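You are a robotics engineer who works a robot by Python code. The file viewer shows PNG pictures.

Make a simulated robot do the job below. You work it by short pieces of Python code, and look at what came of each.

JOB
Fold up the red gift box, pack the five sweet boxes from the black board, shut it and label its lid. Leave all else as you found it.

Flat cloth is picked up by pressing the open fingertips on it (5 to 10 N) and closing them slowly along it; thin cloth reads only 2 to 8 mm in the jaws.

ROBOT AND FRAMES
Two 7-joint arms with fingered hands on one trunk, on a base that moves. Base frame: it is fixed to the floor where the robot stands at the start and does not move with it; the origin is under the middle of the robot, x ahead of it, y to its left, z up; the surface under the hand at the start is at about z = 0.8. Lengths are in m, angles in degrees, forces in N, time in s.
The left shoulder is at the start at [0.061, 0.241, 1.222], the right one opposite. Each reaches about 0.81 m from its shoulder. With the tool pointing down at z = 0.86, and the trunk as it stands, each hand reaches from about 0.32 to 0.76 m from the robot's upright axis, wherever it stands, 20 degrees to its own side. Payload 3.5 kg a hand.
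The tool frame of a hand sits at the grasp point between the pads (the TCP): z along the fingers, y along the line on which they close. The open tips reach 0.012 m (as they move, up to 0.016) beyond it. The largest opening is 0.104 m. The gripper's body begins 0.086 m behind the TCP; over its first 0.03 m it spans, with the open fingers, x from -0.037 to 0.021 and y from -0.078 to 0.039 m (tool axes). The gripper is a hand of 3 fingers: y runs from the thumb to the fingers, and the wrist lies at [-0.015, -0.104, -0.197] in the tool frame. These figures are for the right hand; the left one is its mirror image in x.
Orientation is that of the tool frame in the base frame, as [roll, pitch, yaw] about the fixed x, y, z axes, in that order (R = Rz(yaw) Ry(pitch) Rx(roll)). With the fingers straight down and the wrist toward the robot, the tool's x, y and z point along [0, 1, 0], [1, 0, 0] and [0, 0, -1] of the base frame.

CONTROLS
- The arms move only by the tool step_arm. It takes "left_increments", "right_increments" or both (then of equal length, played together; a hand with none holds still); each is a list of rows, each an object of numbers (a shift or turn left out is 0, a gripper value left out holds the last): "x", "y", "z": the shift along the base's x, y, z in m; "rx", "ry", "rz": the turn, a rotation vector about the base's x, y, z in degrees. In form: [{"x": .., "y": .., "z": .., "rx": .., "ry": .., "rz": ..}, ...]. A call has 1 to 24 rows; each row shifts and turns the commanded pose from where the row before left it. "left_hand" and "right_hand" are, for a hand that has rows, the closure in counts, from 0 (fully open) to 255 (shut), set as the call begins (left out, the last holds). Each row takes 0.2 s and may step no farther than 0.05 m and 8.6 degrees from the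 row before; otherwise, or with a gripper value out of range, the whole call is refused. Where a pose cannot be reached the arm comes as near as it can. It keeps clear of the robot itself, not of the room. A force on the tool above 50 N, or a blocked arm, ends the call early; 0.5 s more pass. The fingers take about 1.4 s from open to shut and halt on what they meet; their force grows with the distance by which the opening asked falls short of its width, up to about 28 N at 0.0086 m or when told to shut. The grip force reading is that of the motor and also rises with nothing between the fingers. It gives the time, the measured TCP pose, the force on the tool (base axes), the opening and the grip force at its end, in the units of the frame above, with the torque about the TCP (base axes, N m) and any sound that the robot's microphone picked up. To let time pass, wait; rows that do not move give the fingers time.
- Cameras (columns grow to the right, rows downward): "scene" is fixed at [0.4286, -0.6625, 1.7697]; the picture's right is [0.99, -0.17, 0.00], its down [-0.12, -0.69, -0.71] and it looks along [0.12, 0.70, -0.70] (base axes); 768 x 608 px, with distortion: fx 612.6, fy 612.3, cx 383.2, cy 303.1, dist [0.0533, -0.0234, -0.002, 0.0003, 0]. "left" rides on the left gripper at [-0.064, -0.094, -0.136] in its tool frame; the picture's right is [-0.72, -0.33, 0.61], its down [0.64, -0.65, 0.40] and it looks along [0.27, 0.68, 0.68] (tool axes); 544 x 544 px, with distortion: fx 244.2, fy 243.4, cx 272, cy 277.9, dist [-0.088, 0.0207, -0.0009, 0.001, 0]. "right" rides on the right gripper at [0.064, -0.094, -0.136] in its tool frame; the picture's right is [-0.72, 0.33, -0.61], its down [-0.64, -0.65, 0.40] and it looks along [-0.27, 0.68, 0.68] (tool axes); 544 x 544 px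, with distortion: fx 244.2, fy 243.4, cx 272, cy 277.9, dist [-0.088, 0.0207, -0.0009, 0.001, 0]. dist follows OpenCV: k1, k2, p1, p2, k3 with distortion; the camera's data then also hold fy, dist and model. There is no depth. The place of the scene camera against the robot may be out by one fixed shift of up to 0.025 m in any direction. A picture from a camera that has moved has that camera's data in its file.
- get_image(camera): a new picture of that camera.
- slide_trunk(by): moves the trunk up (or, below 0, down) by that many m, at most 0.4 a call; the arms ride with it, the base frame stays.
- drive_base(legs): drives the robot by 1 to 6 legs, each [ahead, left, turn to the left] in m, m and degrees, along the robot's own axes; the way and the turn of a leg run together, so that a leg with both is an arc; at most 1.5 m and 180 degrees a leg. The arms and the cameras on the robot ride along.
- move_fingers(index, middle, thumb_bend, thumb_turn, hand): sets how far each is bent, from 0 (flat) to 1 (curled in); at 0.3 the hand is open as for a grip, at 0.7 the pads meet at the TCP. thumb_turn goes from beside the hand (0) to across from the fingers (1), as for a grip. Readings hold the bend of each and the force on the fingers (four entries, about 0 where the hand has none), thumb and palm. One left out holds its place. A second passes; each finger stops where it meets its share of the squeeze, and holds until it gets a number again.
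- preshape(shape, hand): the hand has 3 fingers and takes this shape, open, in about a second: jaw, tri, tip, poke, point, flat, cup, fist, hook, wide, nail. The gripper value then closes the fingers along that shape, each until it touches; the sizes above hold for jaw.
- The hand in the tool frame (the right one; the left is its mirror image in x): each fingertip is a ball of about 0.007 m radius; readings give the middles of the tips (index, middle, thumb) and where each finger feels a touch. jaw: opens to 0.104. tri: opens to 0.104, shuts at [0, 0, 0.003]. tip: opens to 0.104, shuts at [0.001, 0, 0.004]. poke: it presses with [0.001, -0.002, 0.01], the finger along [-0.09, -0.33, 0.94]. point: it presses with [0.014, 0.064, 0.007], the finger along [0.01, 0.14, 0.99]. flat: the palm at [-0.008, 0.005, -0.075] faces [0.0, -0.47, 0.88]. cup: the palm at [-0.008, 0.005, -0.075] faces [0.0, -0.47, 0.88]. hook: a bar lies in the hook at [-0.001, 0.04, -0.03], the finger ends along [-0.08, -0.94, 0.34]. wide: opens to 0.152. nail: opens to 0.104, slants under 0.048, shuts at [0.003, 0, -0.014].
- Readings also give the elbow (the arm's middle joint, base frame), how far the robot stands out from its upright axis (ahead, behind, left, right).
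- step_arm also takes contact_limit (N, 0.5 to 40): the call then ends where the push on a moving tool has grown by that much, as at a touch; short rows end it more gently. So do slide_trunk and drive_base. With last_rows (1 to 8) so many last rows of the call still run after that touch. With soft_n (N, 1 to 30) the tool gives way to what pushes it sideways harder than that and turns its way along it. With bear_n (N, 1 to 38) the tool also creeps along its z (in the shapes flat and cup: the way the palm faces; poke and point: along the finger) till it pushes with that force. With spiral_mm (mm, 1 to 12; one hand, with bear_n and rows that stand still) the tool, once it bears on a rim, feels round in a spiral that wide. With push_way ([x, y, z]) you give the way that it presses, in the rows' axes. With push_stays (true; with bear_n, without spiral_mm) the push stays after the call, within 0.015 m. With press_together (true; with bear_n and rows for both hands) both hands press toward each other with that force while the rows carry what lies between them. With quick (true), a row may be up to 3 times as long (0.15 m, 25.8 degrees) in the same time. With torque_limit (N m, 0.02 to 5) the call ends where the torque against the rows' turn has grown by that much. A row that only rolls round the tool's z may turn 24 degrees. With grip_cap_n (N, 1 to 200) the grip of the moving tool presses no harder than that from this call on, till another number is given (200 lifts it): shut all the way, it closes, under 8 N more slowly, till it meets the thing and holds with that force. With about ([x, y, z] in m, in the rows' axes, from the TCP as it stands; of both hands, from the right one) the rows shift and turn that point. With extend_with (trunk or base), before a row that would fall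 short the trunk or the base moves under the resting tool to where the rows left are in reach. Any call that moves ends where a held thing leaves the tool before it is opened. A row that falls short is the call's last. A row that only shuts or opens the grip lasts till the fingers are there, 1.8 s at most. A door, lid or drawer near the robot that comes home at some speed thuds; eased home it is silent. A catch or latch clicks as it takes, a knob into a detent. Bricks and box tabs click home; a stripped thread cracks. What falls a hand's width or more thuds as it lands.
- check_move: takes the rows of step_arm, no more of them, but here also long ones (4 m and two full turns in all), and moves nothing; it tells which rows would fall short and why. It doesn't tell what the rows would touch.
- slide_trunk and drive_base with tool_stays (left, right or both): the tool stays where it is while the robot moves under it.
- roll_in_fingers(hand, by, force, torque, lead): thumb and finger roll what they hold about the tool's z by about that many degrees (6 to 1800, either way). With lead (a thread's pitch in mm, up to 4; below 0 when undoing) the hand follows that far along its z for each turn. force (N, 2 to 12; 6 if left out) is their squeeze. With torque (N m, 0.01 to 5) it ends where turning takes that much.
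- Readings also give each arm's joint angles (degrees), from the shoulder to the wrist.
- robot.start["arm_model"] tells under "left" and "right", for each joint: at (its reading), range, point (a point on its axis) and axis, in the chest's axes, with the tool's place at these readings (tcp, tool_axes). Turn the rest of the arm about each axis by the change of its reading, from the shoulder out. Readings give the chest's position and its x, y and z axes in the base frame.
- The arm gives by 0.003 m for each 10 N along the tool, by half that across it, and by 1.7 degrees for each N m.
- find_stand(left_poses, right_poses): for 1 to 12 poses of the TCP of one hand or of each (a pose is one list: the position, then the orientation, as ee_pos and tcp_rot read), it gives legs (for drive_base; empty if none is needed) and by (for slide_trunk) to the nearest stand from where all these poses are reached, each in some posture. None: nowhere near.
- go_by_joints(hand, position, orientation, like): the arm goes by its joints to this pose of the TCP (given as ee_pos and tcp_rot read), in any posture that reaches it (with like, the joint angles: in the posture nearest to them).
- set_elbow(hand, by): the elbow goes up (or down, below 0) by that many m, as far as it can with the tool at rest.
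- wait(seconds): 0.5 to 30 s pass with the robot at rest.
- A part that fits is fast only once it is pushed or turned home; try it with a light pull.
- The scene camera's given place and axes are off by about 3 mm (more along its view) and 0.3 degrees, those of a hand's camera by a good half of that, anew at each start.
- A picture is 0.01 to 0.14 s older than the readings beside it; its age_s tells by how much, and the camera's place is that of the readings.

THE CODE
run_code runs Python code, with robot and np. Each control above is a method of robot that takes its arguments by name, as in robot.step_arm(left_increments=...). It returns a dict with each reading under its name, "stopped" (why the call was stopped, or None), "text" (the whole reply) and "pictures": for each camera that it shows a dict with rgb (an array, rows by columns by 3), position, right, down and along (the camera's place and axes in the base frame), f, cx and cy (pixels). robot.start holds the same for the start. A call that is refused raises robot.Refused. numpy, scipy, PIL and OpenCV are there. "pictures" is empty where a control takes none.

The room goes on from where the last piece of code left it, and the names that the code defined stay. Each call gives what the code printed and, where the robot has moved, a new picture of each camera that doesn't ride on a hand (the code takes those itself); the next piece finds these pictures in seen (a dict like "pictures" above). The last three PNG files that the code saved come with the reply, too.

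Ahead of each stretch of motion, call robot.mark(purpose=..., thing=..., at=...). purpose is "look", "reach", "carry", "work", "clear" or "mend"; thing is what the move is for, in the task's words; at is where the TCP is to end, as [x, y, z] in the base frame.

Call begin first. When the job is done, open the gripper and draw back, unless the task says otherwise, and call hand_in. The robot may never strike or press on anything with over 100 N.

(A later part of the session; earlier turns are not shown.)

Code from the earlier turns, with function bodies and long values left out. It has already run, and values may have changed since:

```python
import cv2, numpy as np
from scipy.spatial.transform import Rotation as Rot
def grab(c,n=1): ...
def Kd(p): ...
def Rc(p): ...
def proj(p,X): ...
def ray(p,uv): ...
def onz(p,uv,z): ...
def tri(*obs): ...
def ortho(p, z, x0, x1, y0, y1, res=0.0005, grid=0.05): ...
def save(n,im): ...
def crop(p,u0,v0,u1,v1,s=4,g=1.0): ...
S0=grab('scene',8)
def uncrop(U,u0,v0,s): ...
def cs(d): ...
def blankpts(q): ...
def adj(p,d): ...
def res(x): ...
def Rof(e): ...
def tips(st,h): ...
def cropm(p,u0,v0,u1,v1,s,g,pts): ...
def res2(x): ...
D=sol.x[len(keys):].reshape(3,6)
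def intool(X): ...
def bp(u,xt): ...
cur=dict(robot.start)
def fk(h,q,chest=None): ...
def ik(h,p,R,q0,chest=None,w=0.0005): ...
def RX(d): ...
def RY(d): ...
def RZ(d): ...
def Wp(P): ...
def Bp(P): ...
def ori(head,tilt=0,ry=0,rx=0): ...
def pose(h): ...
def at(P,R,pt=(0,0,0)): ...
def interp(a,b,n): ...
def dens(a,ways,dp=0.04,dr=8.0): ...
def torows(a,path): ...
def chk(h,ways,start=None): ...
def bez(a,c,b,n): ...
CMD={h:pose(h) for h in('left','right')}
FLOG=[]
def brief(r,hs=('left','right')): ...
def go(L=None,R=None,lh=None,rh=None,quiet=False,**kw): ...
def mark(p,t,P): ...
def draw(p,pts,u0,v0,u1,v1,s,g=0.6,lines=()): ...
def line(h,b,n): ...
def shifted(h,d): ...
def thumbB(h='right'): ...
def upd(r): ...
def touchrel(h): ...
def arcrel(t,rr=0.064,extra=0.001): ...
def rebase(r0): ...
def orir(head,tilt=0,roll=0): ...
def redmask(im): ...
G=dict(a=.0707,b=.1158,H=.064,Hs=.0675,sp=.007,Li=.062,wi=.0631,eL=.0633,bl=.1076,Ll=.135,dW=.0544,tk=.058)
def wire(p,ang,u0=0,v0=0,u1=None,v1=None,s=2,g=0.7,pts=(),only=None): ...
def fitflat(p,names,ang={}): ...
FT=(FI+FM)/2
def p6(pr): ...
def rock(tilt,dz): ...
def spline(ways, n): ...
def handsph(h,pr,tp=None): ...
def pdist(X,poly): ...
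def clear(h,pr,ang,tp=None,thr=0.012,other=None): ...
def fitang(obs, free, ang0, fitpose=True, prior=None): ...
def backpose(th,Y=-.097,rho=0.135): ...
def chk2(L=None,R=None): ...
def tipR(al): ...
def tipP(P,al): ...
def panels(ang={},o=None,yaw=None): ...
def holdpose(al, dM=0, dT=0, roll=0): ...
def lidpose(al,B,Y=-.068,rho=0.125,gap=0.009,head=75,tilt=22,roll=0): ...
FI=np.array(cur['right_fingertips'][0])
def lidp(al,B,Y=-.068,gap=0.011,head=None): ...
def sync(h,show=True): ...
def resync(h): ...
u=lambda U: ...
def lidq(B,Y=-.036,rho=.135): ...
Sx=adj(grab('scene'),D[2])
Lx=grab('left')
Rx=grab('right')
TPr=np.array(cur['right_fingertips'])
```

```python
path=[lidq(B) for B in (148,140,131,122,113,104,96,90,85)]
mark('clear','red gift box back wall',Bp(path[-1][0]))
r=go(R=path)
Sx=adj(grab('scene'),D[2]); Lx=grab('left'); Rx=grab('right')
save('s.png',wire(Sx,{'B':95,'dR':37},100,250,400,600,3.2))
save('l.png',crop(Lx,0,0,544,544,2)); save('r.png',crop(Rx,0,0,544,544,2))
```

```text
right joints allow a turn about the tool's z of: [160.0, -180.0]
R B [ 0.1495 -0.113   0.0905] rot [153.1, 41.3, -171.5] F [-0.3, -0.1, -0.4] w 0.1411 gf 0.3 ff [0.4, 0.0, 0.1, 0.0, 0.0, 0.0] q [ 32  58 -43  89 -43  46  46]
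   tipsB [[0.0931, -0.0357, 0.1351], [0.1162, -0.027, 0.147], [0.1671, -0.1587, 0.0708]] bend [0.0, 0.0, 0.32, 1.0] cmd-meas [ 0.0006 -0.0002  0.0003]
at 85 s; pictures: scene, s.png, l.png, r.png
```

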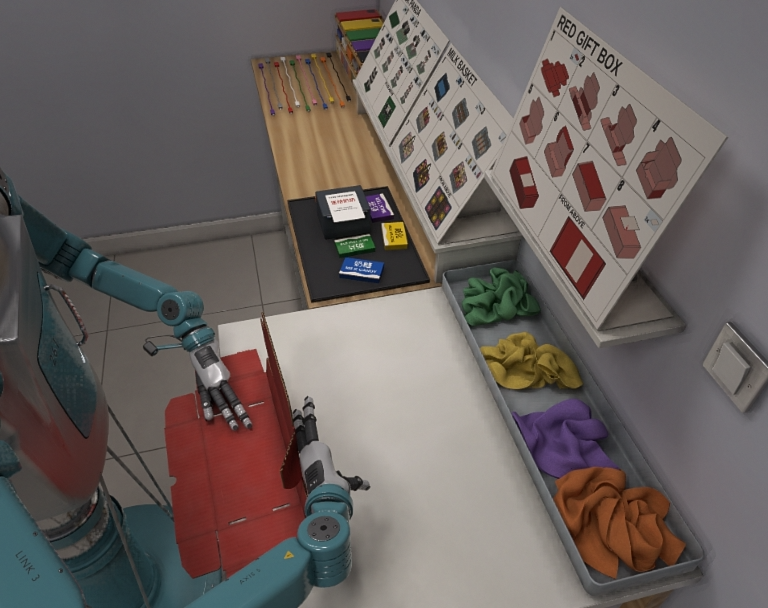

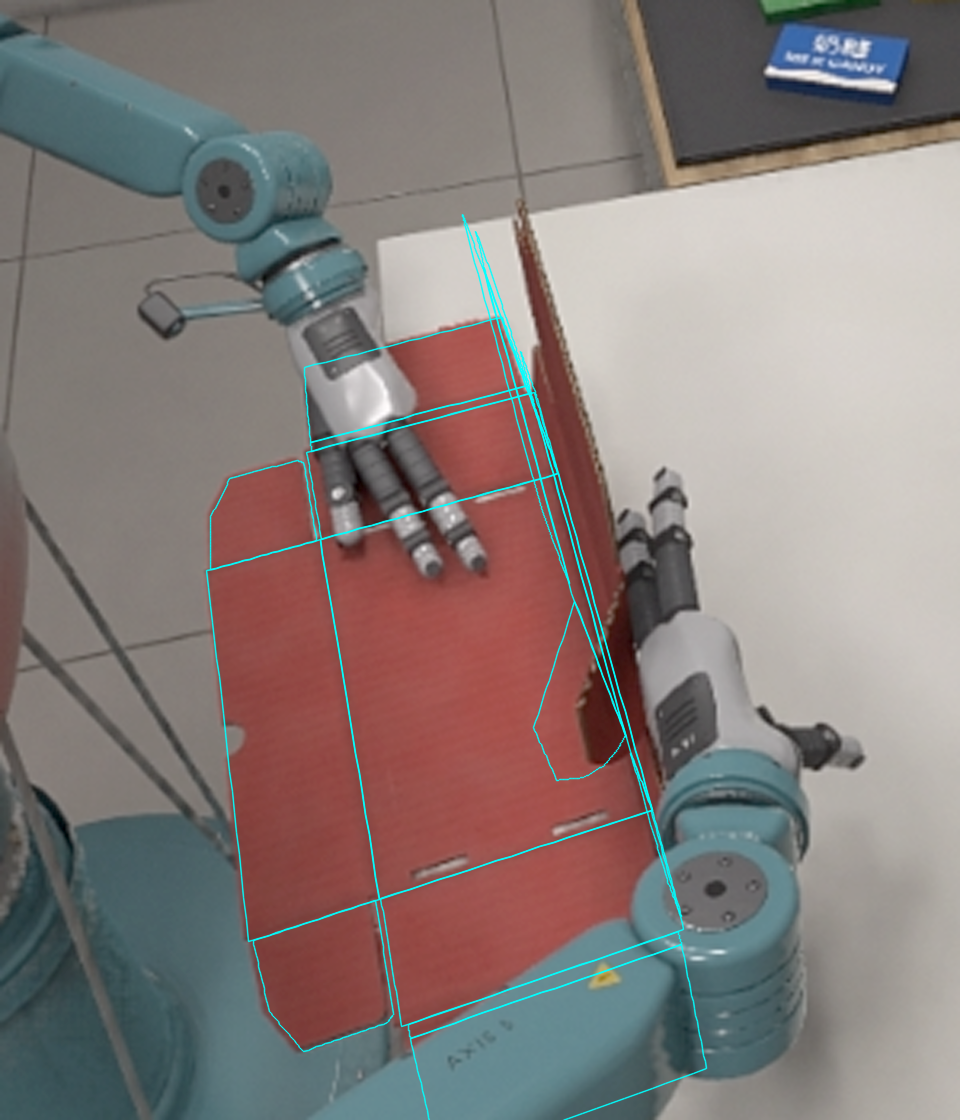

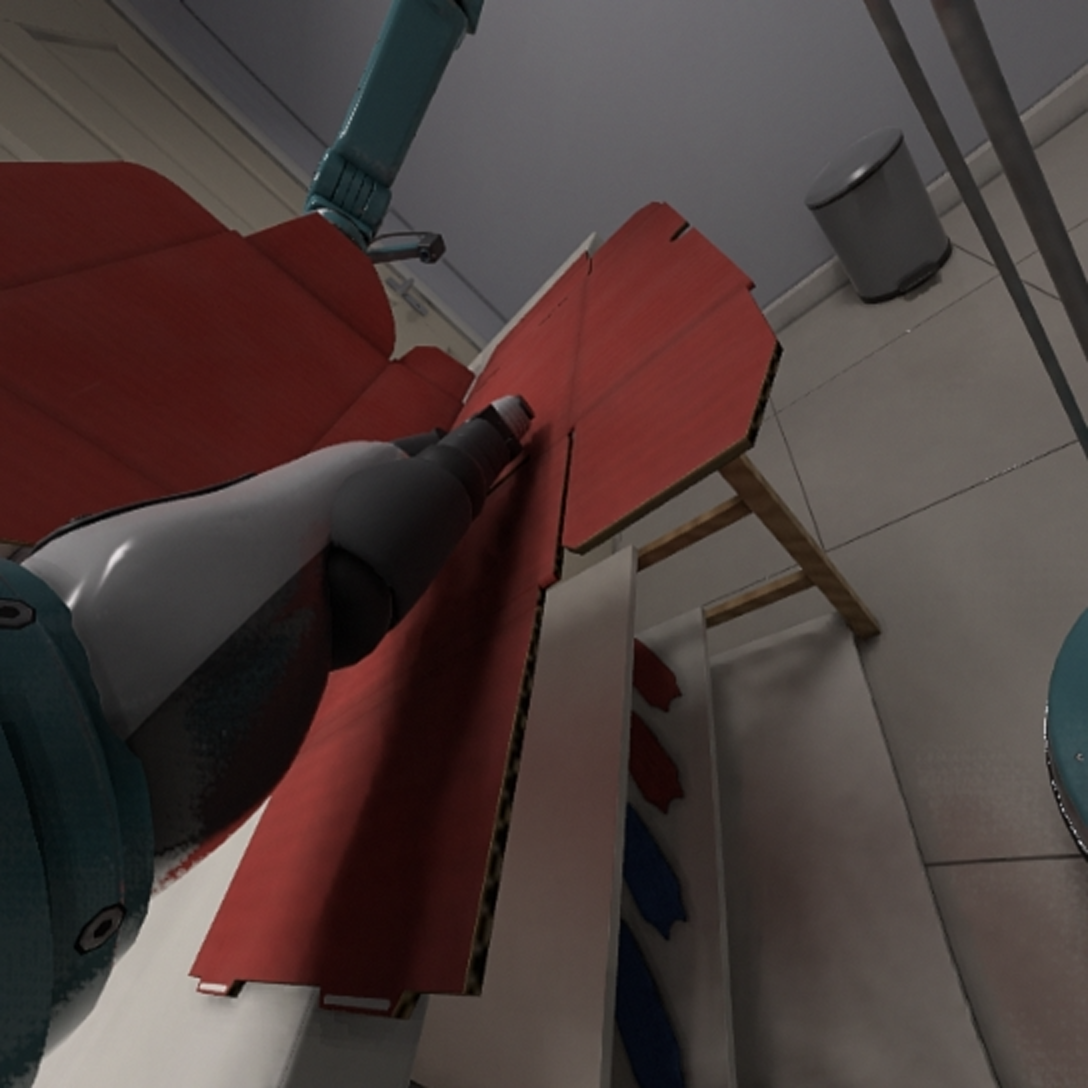

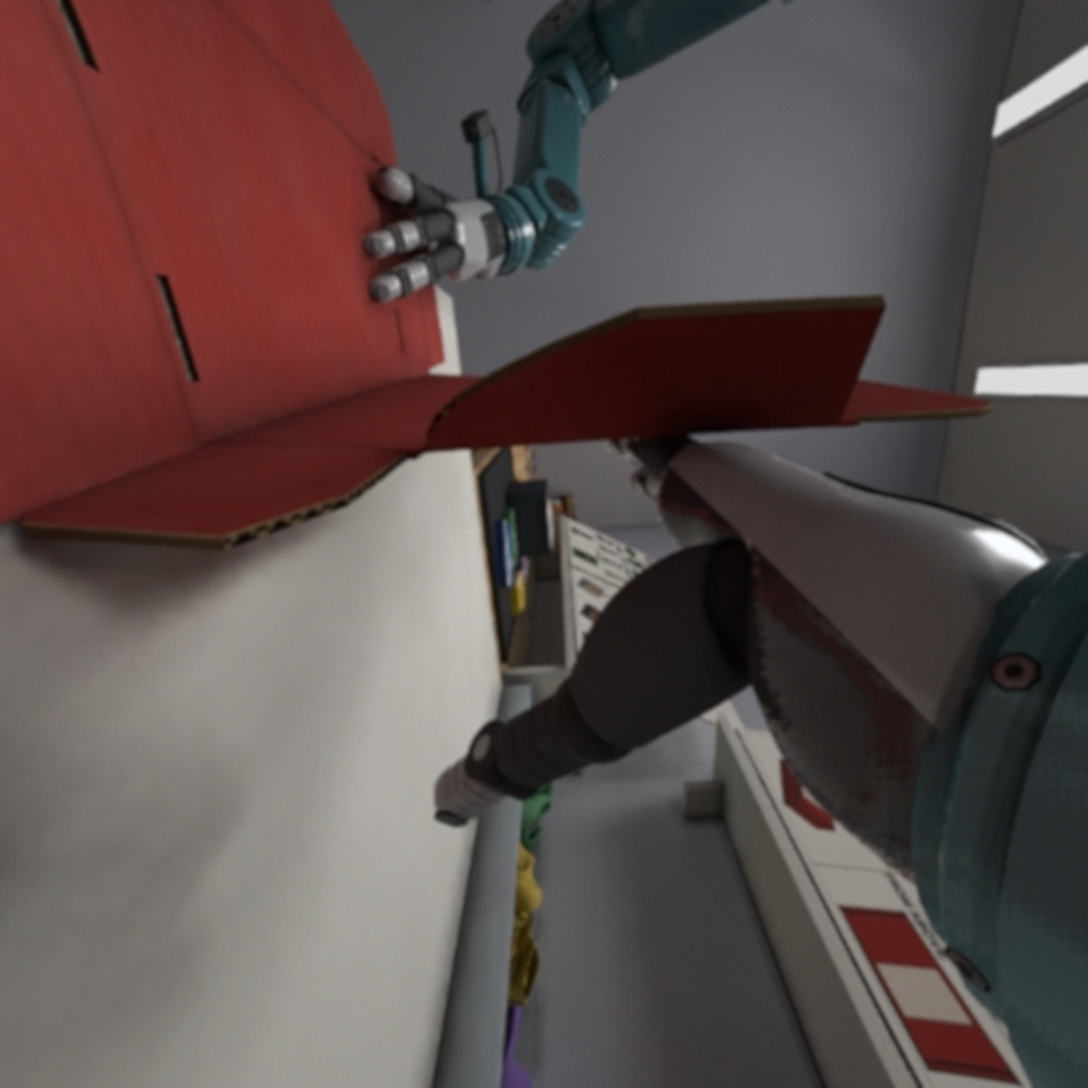

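```python
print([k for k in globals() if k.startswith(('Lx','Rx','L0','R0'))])
Lxa=adj(Lx,D[0]); Rxa=adj(Rx,D[1])
save('r.png',wire(Rxa,{'B':88,'dR':37},0,0,544,400,2.2))
save('l.png',wire(Lxa,{'B':88,'dR':37},0,40,440,544,2.2))
save('s.png',wire(Sx,{'B':88,'dR':37},200,290,340,520,5))
print(cur['right_touch'],cur['right_finger forces'])
```

```text
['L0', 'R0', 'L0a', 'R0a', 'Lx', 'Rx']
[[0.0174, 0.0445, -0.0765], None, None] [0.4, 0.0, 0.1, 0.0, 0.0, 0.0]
at 85 s; pictures: r.png, l.png, s.png
```

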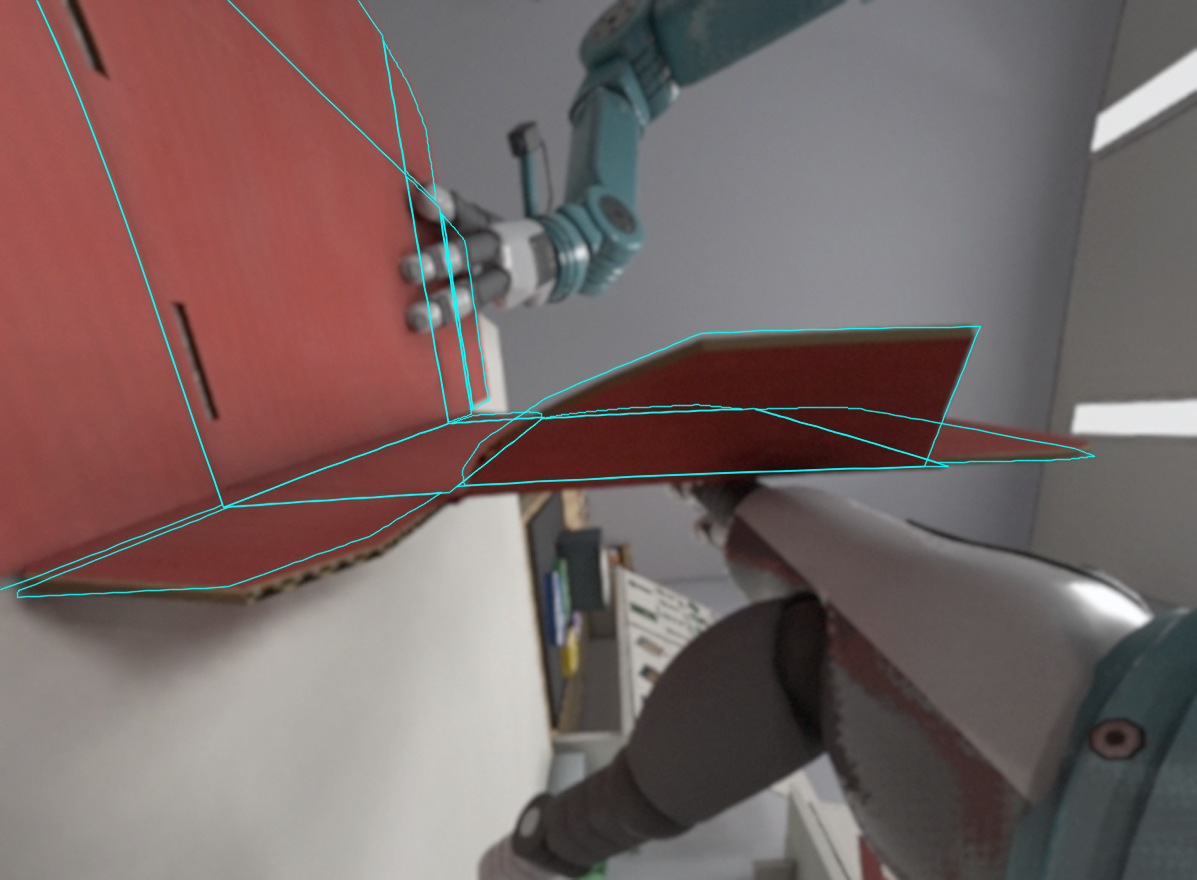

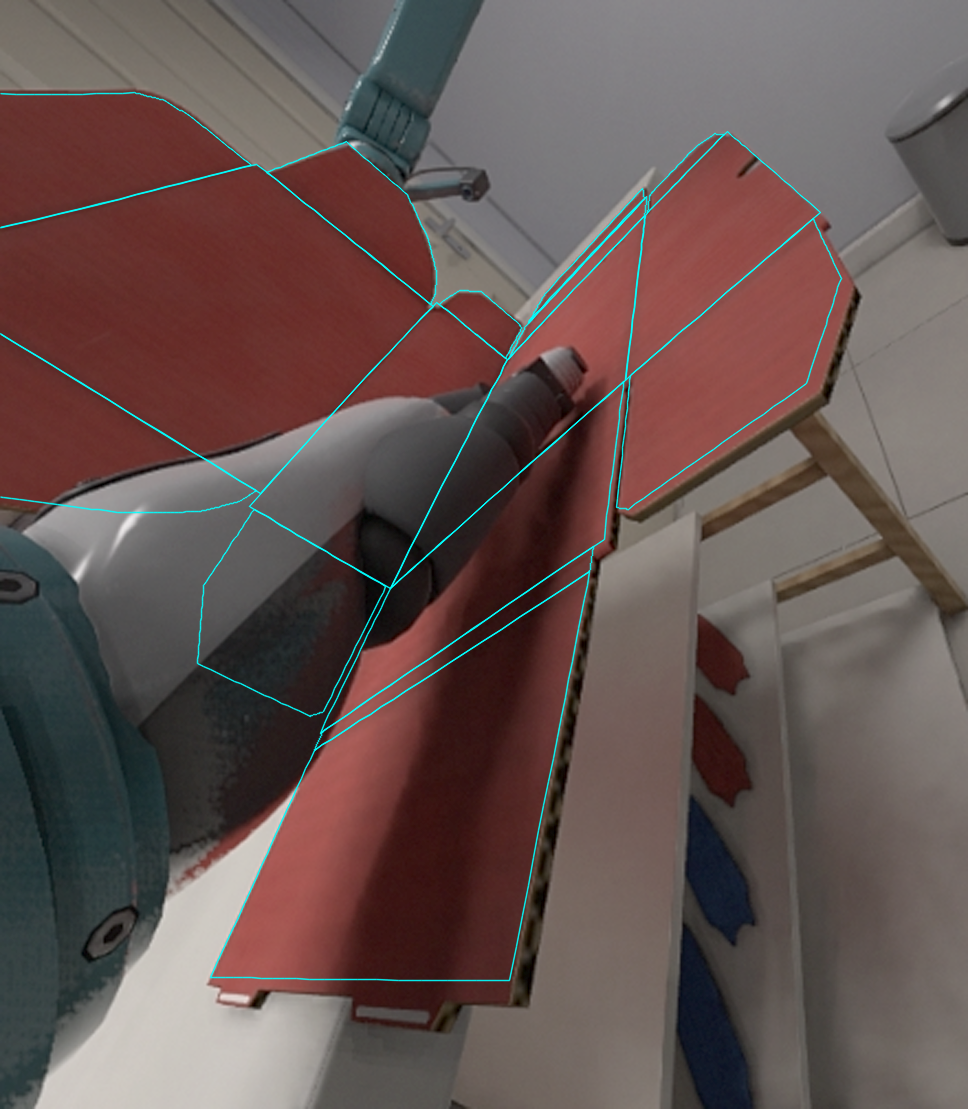

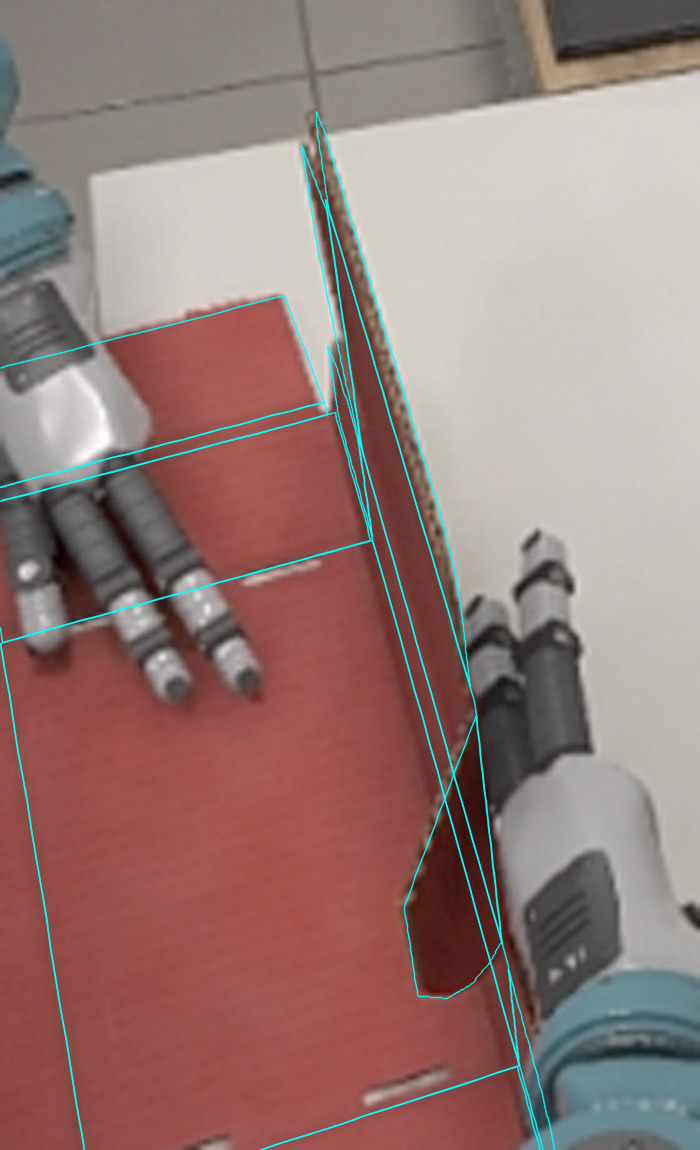

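```python
p0,R0_=CMD['right']
dB=Wp((0.042,-0.004,0.0))-Wp((0,0,0))
path=line('right',(p0+dB,R0_),3)
print(chk2(R=path))
mark('clear','red gift box back wall',Bp(path[-1][0]))
r=go(R=path)
Sx=adj(grab('scene'),D[2]); Lxa=adj(grab('left'),D[0]); Rxa=adj(grab('right'),D[1])
save('r.png',wire(Rxa,{'B':78,'dR':37},0,0,544,400,2.2))
save('s.png',wire(Sx,{'B':78,'dR':37},200,290,340,520,5))
```

```text
every row is in reach
right fingertips at the last pose, as now bent (base frame): [[0.437, -0.058, 0.936], [0.459, -0.045, 0.948], [0.53, -0.168, 0.872]]
right joints allow a turn about the tool's z of: [250.0, -180.0]
R B [ 0.1911 -0.1173  0.091 ] rot [153.1, 41.3, -171.6] F [-0.6, -0.1, 0.8] w 0.1411 gf 0.1 ff [0.1, 0.0, 0.0, 0.0, 0.0, 0.1] q [ 39  52 -45  78 -46  52  47]
   tipsB [[0.1348, -0.0398, 0.1356], [0.1579, -0.0312, 0.1475], [0.2086, -0.163, 0.0713]] bend [0.0, 0.0, 0.32, 1.0] cmd-meas [ 0.001   0.0001 -0.0002]
at 86 s; pictures: scene, r.png, s.png
```

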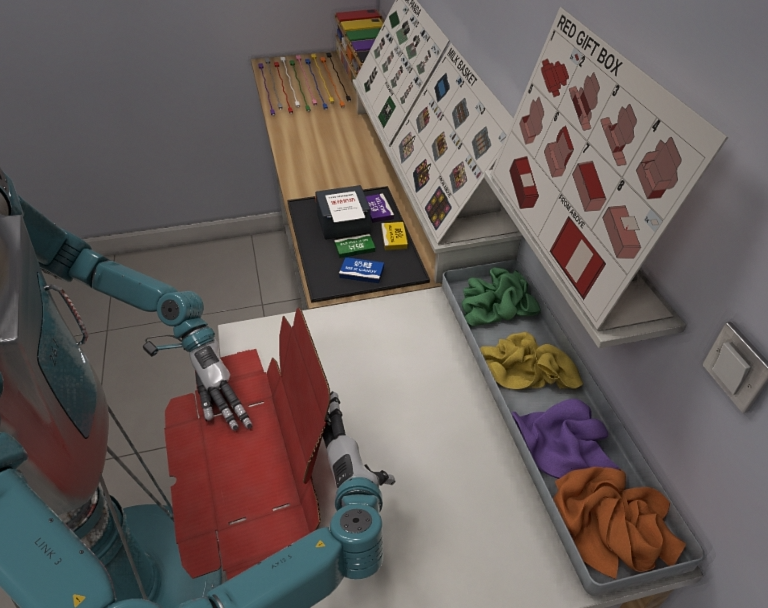

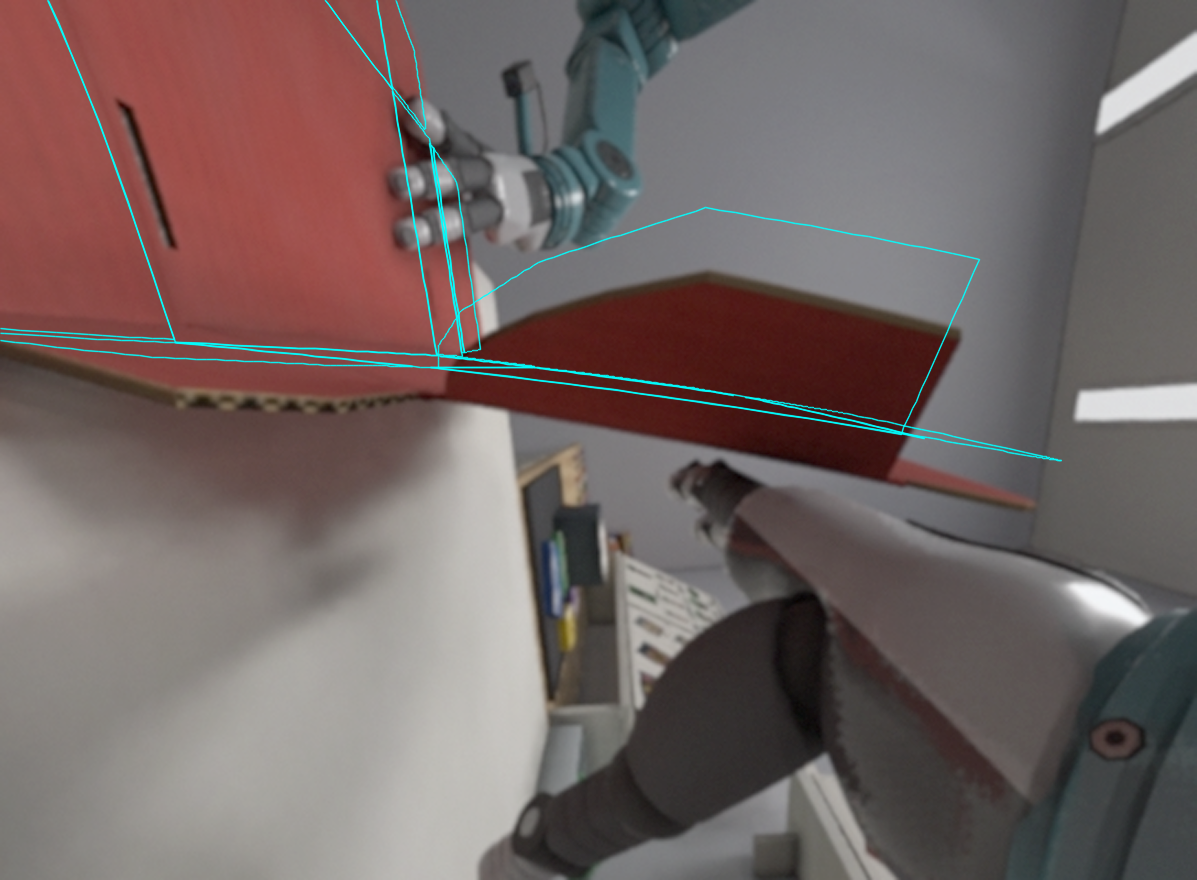

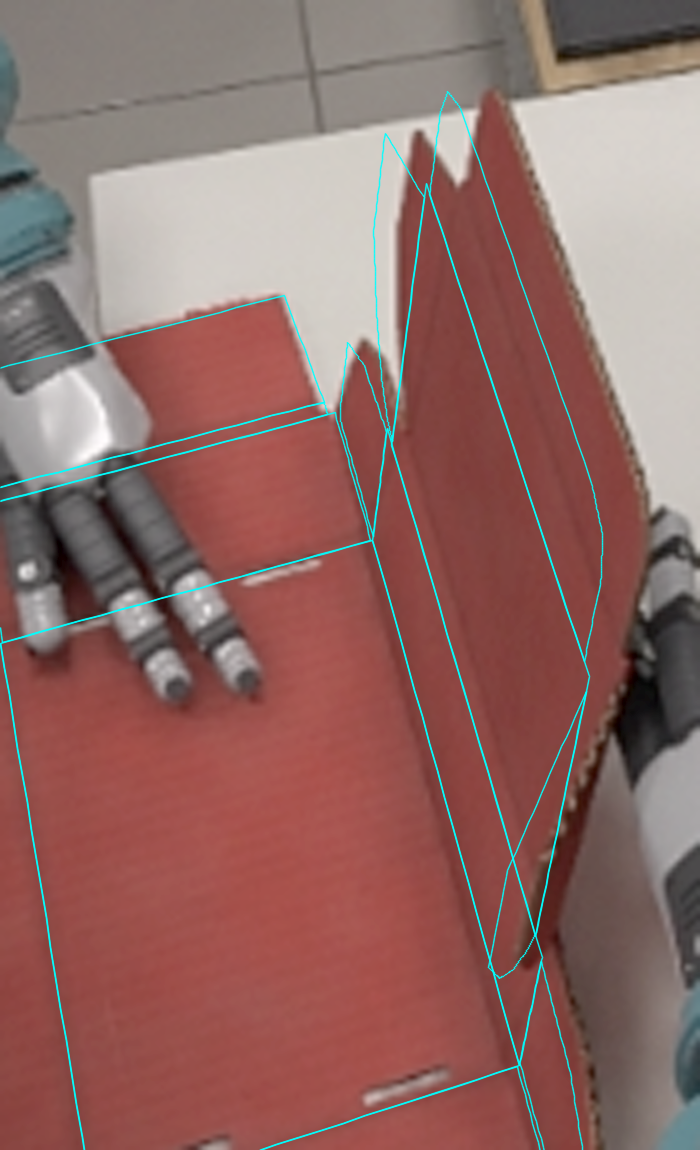

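```python
print(len(FLOG))
for f in FLOG[-22:]:
    print(f if not isinstance(f,(tuple,list)) else [np.round(x,3) if isinstance(x,(np.ndarray,list,float)) else (str(x)[:200]) for x in f])
```

```text
44
['left', 'wide', array([0.14, 0.16, 0.  , 1.  ]), array([[-0.006,  0.083, -0.015],
       [ 0.011,  0.083, -0.013],
       [-0.   , -0.084, -0.015]]), np.float64(0.152)]
['left', 'wide', array([0.14, 0.16, 0.  , 1.  ]), array([[-0.007,  0.083, -0.015],
       [ 0.011,  0.083, -0.013],
       [-0.   , -0.084, -0.015]]), np.float64(0.152)]
['left', 'wide', array([0.14, 0.16, 0.  , 1.  ]), array([[-0.007,  0.082, -0.014],
       [ 0.012,  0.084, -0.013],
       [ 0.   , -0.084, -0.016]]), np.float64(0.152)]
['left', 'wide', array([0.14, 0.15, 0.  , 1.  ]), array([[-0.006,  0.082, -0.014],
       [ 0.01 ,  0.084, -0.012],
       [-0.001, -0.082, -0.015]]), np.float64(0.152)]
['right', 'flat', array([0. , 0. , 0.7, 0. ]), array([[ 0.012,  0.096, -0.024],
       [-0.011,  0.106, -0.02 ],
       [ 0.04 ,  0.055, -0.047]]), np.float64(0.0)]
['left', 'wide', array([0.14, 0.15, 0.  , 1.  ]), array([[-0.006,  0.082, -0.016],
       [ 0.011,  0.084, -0.014],
       [ 0.   , -0.083, -0.015]]), np.float64(0.152)]
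['right', 'flat', array([0. , 0. , 0.7, 0. ]), array([[ 0.012,  0.097, -0.025],
       [-0.011,  0.106, -0.02 ],
       [ 0.04 ,  0.055, -0.047]]), np.float64(0.096)]
['left', 'wide', array([0.14, 0.16, 0.  , 1.  ]), array([[-0.006,  0.084, -0.015],
       [ 0.011,  0.083, -0.013],
       [ 0.   , -0.083, -0.015]]), np.float64(0.152)]
['right', 'fingers', array([0.  , 0.  , 0.84, 0.32]), array([[ 0.014,  0.1  , -0.029],
       [-0.011,  0.106, -0.02 ],
       [ 0.052,  0.022, -0.025]]), np.float64(0.072)]
['left', 'wide', array([0.14, 0.16, 0.  , 1.  ]), array([[-0.006,  0.082, -0.014],
       [ 0.011,  0.083, -0.013],
       [ 0.   , -0.083, -0.015]]), np.float64(0.151)]
['right', 'fingers', array([0.  , 0.  , 0.32, 1.  ]), array([[ 0.014,  0.1  , -0.029],
       [-0.011,  0.106, -0.02 ],
       [-0.001, -0.052,  0.003]]), np.float64(0.141)]
['left', 'wide', array([0.14, 0.15, 0.  , 1.  ]), array([[-0.006,  0.083, -0.014],
       [ 0.012,  0.084, -0.014],
       [ 0.   , -0.083, -0.015]]), np.float64(0.152)]
['right', 'fingers', array([0.  , 0.  , 0.32, 1.  ]), array([[ 0.013,  0.099, -0.029],
       [-0.011,  0.106, -0.02 ],
       [-0.001, -0.053,  0.003]]), np.float64(0.141)]
['right', 'fingers', array([0.  , 0.  , 0.32, 1.  ]), array([[ 0.014,  0.1  , -0.028],
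       [-0.011,  0.106, -0.02 ],
       [-0.001, -0.052,  0.003]]), np.float64(0.14)]
['right', 'fingers', array([0.  , 0.  , 0.32, 1.  ]), array([[ 0.014,  0.1  , -0.028],
       [-0.011,  0.106, -0.02 ],
       [-0.001, -0.053,  0.004]]), np.float64(0.141)]
['left', 'wide', array([0.14, 0.16, 0.  , 1.  ]), array([[-0.005,  0.084, -0.014],
       [ 0.011,  0.083, -0.014],
       [ 0.   , -0.084, -0.015]]), np.float64(0.151)]
['right', 'fingers', array([0.  , 0.  , 0.32, 1.  ]), array([[ 0.014,  0.1  , -0.029],
       [-0.011,  0.106, -0.02 ],
       [-0.001, -0.053,  0.004]]), np.float64(0.141)]
['left', 'flat', array([0.  , 0.  , 0.32, 0.  ]), array([[-0.012,  0.096, -0.024],
       [ 0.011,  0.108, -0.02 ],
       [-0.04 ,  0.057, -0.048]]), np.float64(0.096)]
['left', 'flat', array([0.  , 0.  , 0.32, 0.  ]), array([[-0.011,  0.098, -0.027],
       [ 0.011,  0.109, -0.022],
       [-0.04 ,  0.057, -0.048]]), np.float64(0.0)]
['right', 'fingers', array([0.  , 0.  , 0.32, 1.  ]), array([[ 0.009,  0.1  , -0.03 ],
       [-0.011,  0.106, -0.02 ],
       [-0.001, -0.051,  0.002]]), np.float64(0.141)]
['right', 'fingers', array([0.  , 0.  , 0.32, 1.  ]), array([[ 0.014,  0.1  , -0.029],
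       [-0.011,  0.106, -0.02 ],
       [-0.001, -0.053,  0.004]]), np.float64(0.141)]
['right', 'fingers', array([0.  , 0.  , 0.32, 1.  ]), array([[ 0.014,  0.1  , -0.029],
       [-0.011,  0.106, -0.02 ],
       [-0.001, -0.053,  0.004]]), np.float64(0.141)]
at 86 s; pictures: none, as the robot has not moved
```

```python
P=panels({'B':140})
for k in ('B','BeR','BeL','lid','tuck','dR'):
    print(k,np.round(Bp(panels({})[k]),4).tolist())
print('obs earlier: wall top right (266.5,496.5), ear R shoulder?, ear R outer top (286,531), outer bottom (310,534); earL outer (266.5,370),(249,366.5); tuck front right (138,503)')
for B in (130,135,140,145,150):
    P=panels({'B':B})
    print(B,'wallTR',np.round(proj(Sx,P['B'][2]),1),'earR',np.round(proj(Sx,P['BeR'][2]),1),np.round(proj(Sx,P['BeR'][3]),1),'earL',np.round(proj(Sx,P['BeL'][2]),1),np.round(proj(Sx,P['BeL'][3]),1),'lidFR',np.round(proj(Sx,P['lid'][2]),1),'lidFL',np.round(proj(Sx,P['lid'][1]),1))
save('s.png',wire(Sx,{'B':70,'lid':3,'dR':37},200,290,350,540,4.5))
save('r.png',wire(Rxa,{'B':70,'lid':3,'dR':37},0,0,544,400,2.2))
```

```text
Traceback (most recent call last):
  File "code59", line 3, in <module>
    print(k,np.round(Bp(panels({})[k]),4).tolist())
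                     ~~^^^^^^^^^^^^^^^
  File "code8", line 33, in Bp
    def Bp(P): return RZ(-BX['yaw'])@(np.array(P,float)-BX['o'])
                      ~~~~~~~~~~~~~~^^~~~~~~~~~~~~~~~~~~~~~~~~~~
ValueError: matmul: Input operand 1 has a mismatch in its core dimension 0, with gufunc signature (n?,k),(k,m?)->(n?,m?) (size 4 is different from 3)
at 86 s; pictures: none, as the robot has not moved
```

```python
def BpA(P): return np.array([Bp(p) for p in P])
for k in ('B','BeR','lid','tuck','dR','oR','sR','iR'):
    print(k,np.round(BpA(panels({})[k]),4).tolist())
for B in (130,135,140,145,150):
    P=panels({'B':B})
    print(B,'wallTR',np.round(proj(Sx,P['B'][2]),1),'earR',np.round(proj(Sx,P['BeR'][2]),1),np.round(proj(Sx,P['BeR'][3]),1),'earL',np.round(proj(Sx,P['BeL'][2]),1),np.round(proj(Sx,P['BeL'][3]),1),'lidFR',np.round(proj(Sx,P['lid'][2]),1),'lidFL',np.round(proj(Sx,P['lid'][1]),1))
save('s.png',wire(Sx,{'B':70,'lid':3,'dR':37},200,290,350,540,4.5))
save('r.png',wire(Rxa,{'B':70,'lid':3,'dR':37},0,0,544,400,2.2))
```

```text
B [[0.0707, 0.1158, 0.0012], [0.1347, 0.1158, 0.0012], [0.1347, -0.1158, 0.0012], [0.0707, -0.1158, 0.0012]]
BeR [[0.0727, -0.1158, 0.0012], [0.0727, -0.1758, 0.0012], [0.0762, -0.1791, 0.0012], [0.1157, -0.1791, 0.0012], [0.129, -0.1542, 0.0012], [0.1327, -0.1158, 0.0012]]
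lid [[0.1347, 0.1076, 0.0012], [0.2697, 0.1076, 0.0012], [0.2697, -0.1076, 0.0012], [0.1347, -0.1076, 0.0012]]
tuck [[0.2697, 0.102, 0.0012], [0.3077, 0.102, 0.0012], [0.3217, 0.097, 0.0012], [0.3277, 0.082, 0.0012], [0.3277, -0.082, 0.0012], [0.3217, -0.097, 0.0012], [0.3077, -0.102, 0.0012], [0.2697, -0.102, 0.0012]]
dR [[0.1367, -0.1076, 0.0012], [0.1387, -0.1166, 0.0012], [0.1467, -0.1296, 0.0012], [0.1647, -0.1456, 0.0012], [0.1937, -0.162, 0.0012], [0.2433, -0.162, 0.0012], [0.2627, -0.1076, 0.0012]]
oR [[0.07, -0.1158, 0.0012], [0.07, -0.1833, 0.0012], [-0.07, -0.1833, 0.0012], [-0.07, -0.1158, 0.0012]]
sR [[0.067, -0.1833, 0.0012], [0.067, -0.1903, 0.0012], [-0.067, -0.1903, 0.0012], [-0.067, -0.1833, 0.0012]]
iR [[0.067, -0.1903, 0.0012], [0.0631, -0.2523, 0.0012], [-0.0631, -0.2523, 0.0012], [-0.067, -0.1903, 0.0012]]
130 wallTR [275.7 495.8] earR [310.6 537. ] [293.2 533.6] earL [265.3 372.6] [250.3 366.2] lidFR [207.3 474.5] lidFL [189.6 367.3]
135 wallTR [273.4 497.8] earR [310.4 537.1] [291.5 534.9] earL [265.1 372.8] [249.1 367.5] lidFR [200.  481.3] lidFL [183.4 373.7]
140 wallTR [271.4 499.8] earR [310.2 537.3] [290.1 536.4] earL [265.  372.9] [247.9 368.8] lidFR [193.7 488.2] lidFL [178.1 380.2]
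145 wallTR [269.7 501.8] earR [310.1 537.5] [288.8 537.8] earL [264.9 373.1] [247.  370.1] lidFR [188.4 495.1] lidFL [173.7 386.8]
150 wallTR [268.2 503.8] earR [309.9 537.6] [287.7 539.2] earL [264.8 373.3] [246.1 371.5] lidFR [184.2 501.9] lidFL [170.1 393.5]
at 86 s; pictures: s.png, r.png
```

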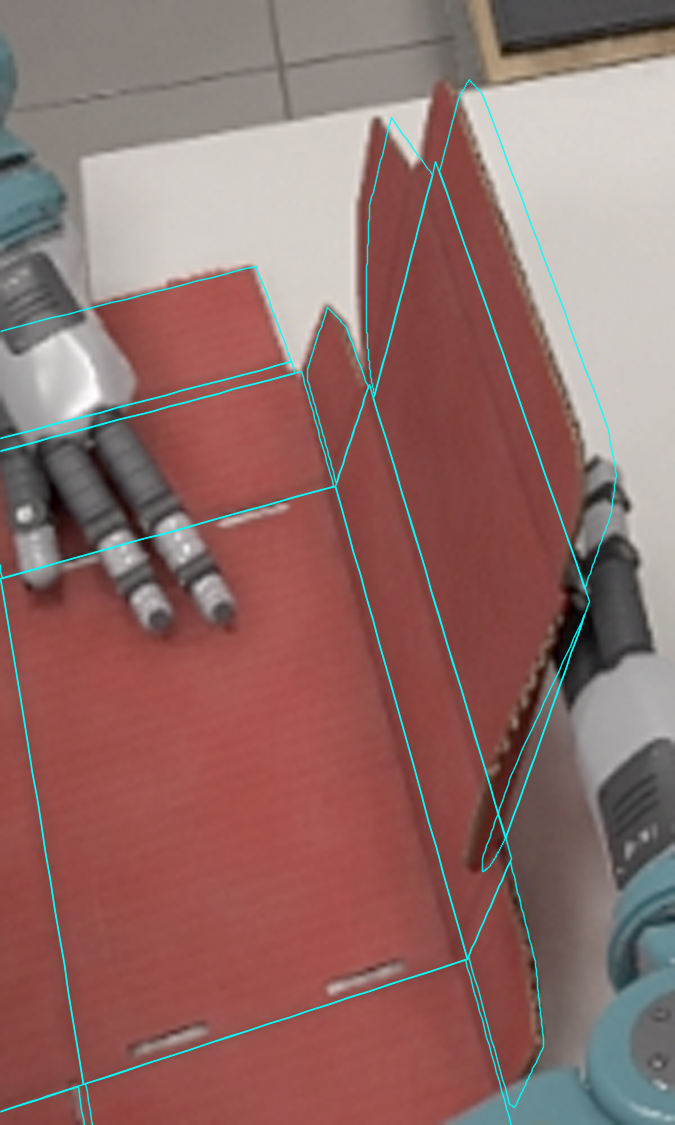

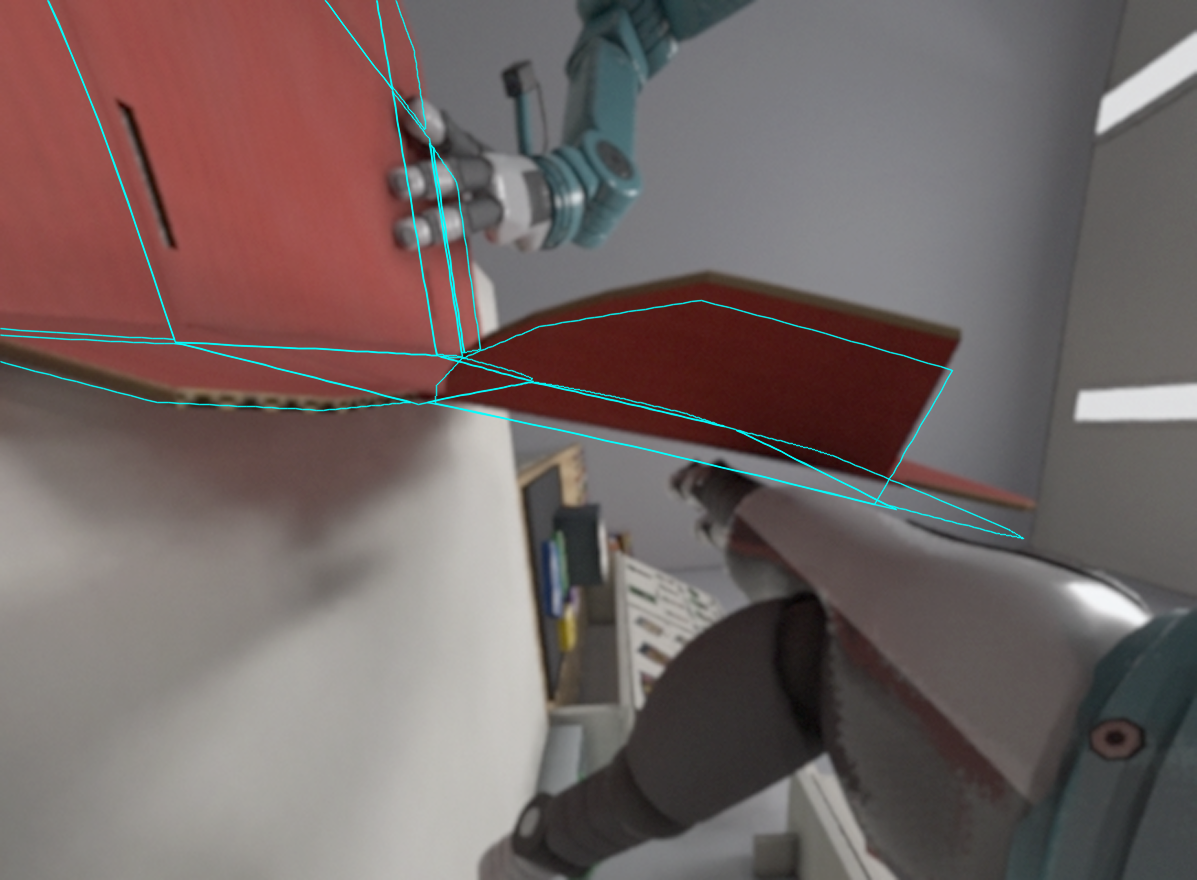

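```python
save('s.png',crop(Sx,0,330,260,608,4))
save('l.png',crop(Lxa,272,0,544,400,3))
```

```text
at 86 s; pictures: s.png, l.png
```

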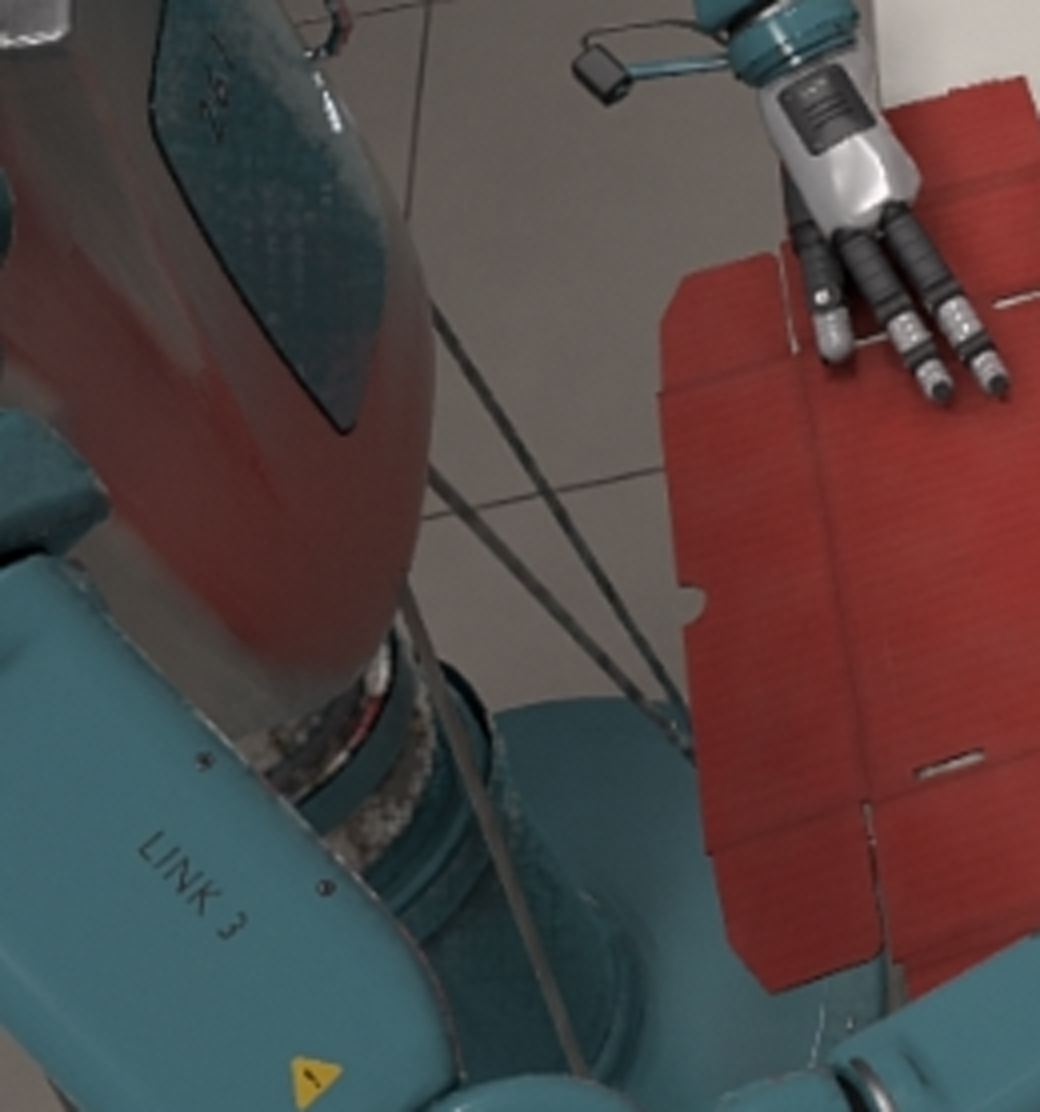

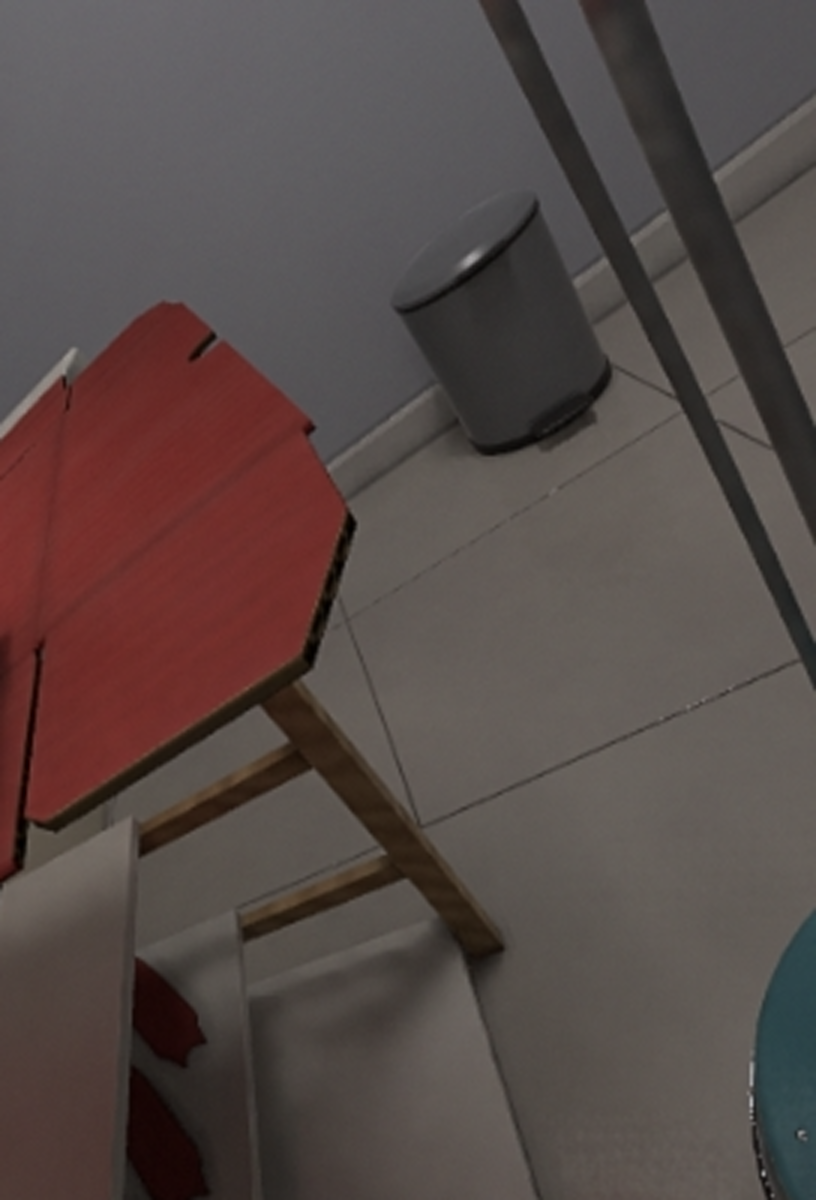

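```python
def pl2(p,a,b):
    ra,rb=ray(p,a),ray(p,b)
    ra=ra[1] if isinstance(ra,tuple) else ra; rb=rb[1] if isinstance(rb,tuple) else rb
    n=np.cross(ra,rb); n/=np.linalg.norm(n); return n,n@np.array(p['position'])
sA=pl2(Sx,uncrop((435,310),0,330,4),uncrop((690,725),0,330,4))
sB=pl2(Sx,uncrop((430,470),0,330,4),uncrop((690,750),0,330,4))
sC=pl2(Sx,uncrop((405,590),0,330,4),uncrop((580,1075),0,330,4))
l1=pl2(Lxa,uncrop((500,0),272,0,3),uncrop((810,660),272,0,3))
l2=pl2(Lxa,uncrop((612,0),272,0,3),uncrop((816,490),272,0,3))
for nm,a,b in (('A2',sA,l2),('B1',sB,l1),('A1',sA,l1),('B2',sB,l2)):
    out=[]
    for z in (0.3,0.8,0.9,1.0):
        X=np.linalg.solve(np.array([a[0],b[0],[0,0,1]]),[a[1],b[1],z]); out.append(np.round(Bp(X),3).tolist())
    print(nm,out)
print('robot centre in B',np.round(Bp((-0.0704,0.0021,0.8)),3))
from scipy.spatial.transform import Rotation as Rot
def lidz(B,Y=-0.036):
    rho=np.interp(B,[125,165],[0.135,0.105])
    p,R=lidq(min(B,150),Y,rho)
    # index ball centre on the lid's outside
    n=np.array([np.sin(np.radians(B)),0,-np.cos(np.radians(B))]); u=np.array([np.cos(np.radians(B)),0,np.sin(np.radians(B))])
    c=np.array([G['a'],Y,0.0012])+rho*u+0.010*n
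    if B<=120: return lidq(B,Y,rho)
    dl=np.interp(B,[120,145,176],[0,10,17])
    f=R@np.array([0,0.766,0.643]); h=np.cross([0,0,1],f); h/=np.linalg.norm(h)
    R2=Rot.from_rotvec(h*np.radians(dl)).as_matrix()@R
    return (Wp(c)-R2@FI,R2)
TPr=np.array(cur['right_fingertips'])
for Bq,Bw,ld,dr in ((90,90,0,37),(110,108,5,37),(120,117,7,37),(125,122,7,37),(135,131,9,37),(145,140,10,37),(155,150,11,37),(165,160,12,20),(176,171,12,3)):
    pr=lidz(Bq)
    print(Bq,np.round(Bp(pr[0]+pr[1]@FI),3),np.round(Bp(pr[0]+pr[1]@TPr[2]),3),clear('right',pr,{'B':Bw,'lid':-0+ld,'dR':dr},tp=TPr,thr=0.012))
print(np.round(BpA(panels({'B':150,'lid':10})['lid']),3))
```

```text
Traceback (most recent call last):
  File "code62", line 13, in <module>
    X=np.linalg.solve(np.array([a[0],b[0],[0,0,1]]),[a[1],b[1],z]); out.append(np.round(Bp(X),3).tolist())
                      ~~~~~~~~^^^^^^^^^^^^^^^^^^^^^
ValueError: setting an array element with a sequence. The requested array has an inhomogeneous shape after 1 dimensions. The detected shape was (3,) + inhomogeneous part.
at 86 s; pictures: none, as the robot has not moved
```

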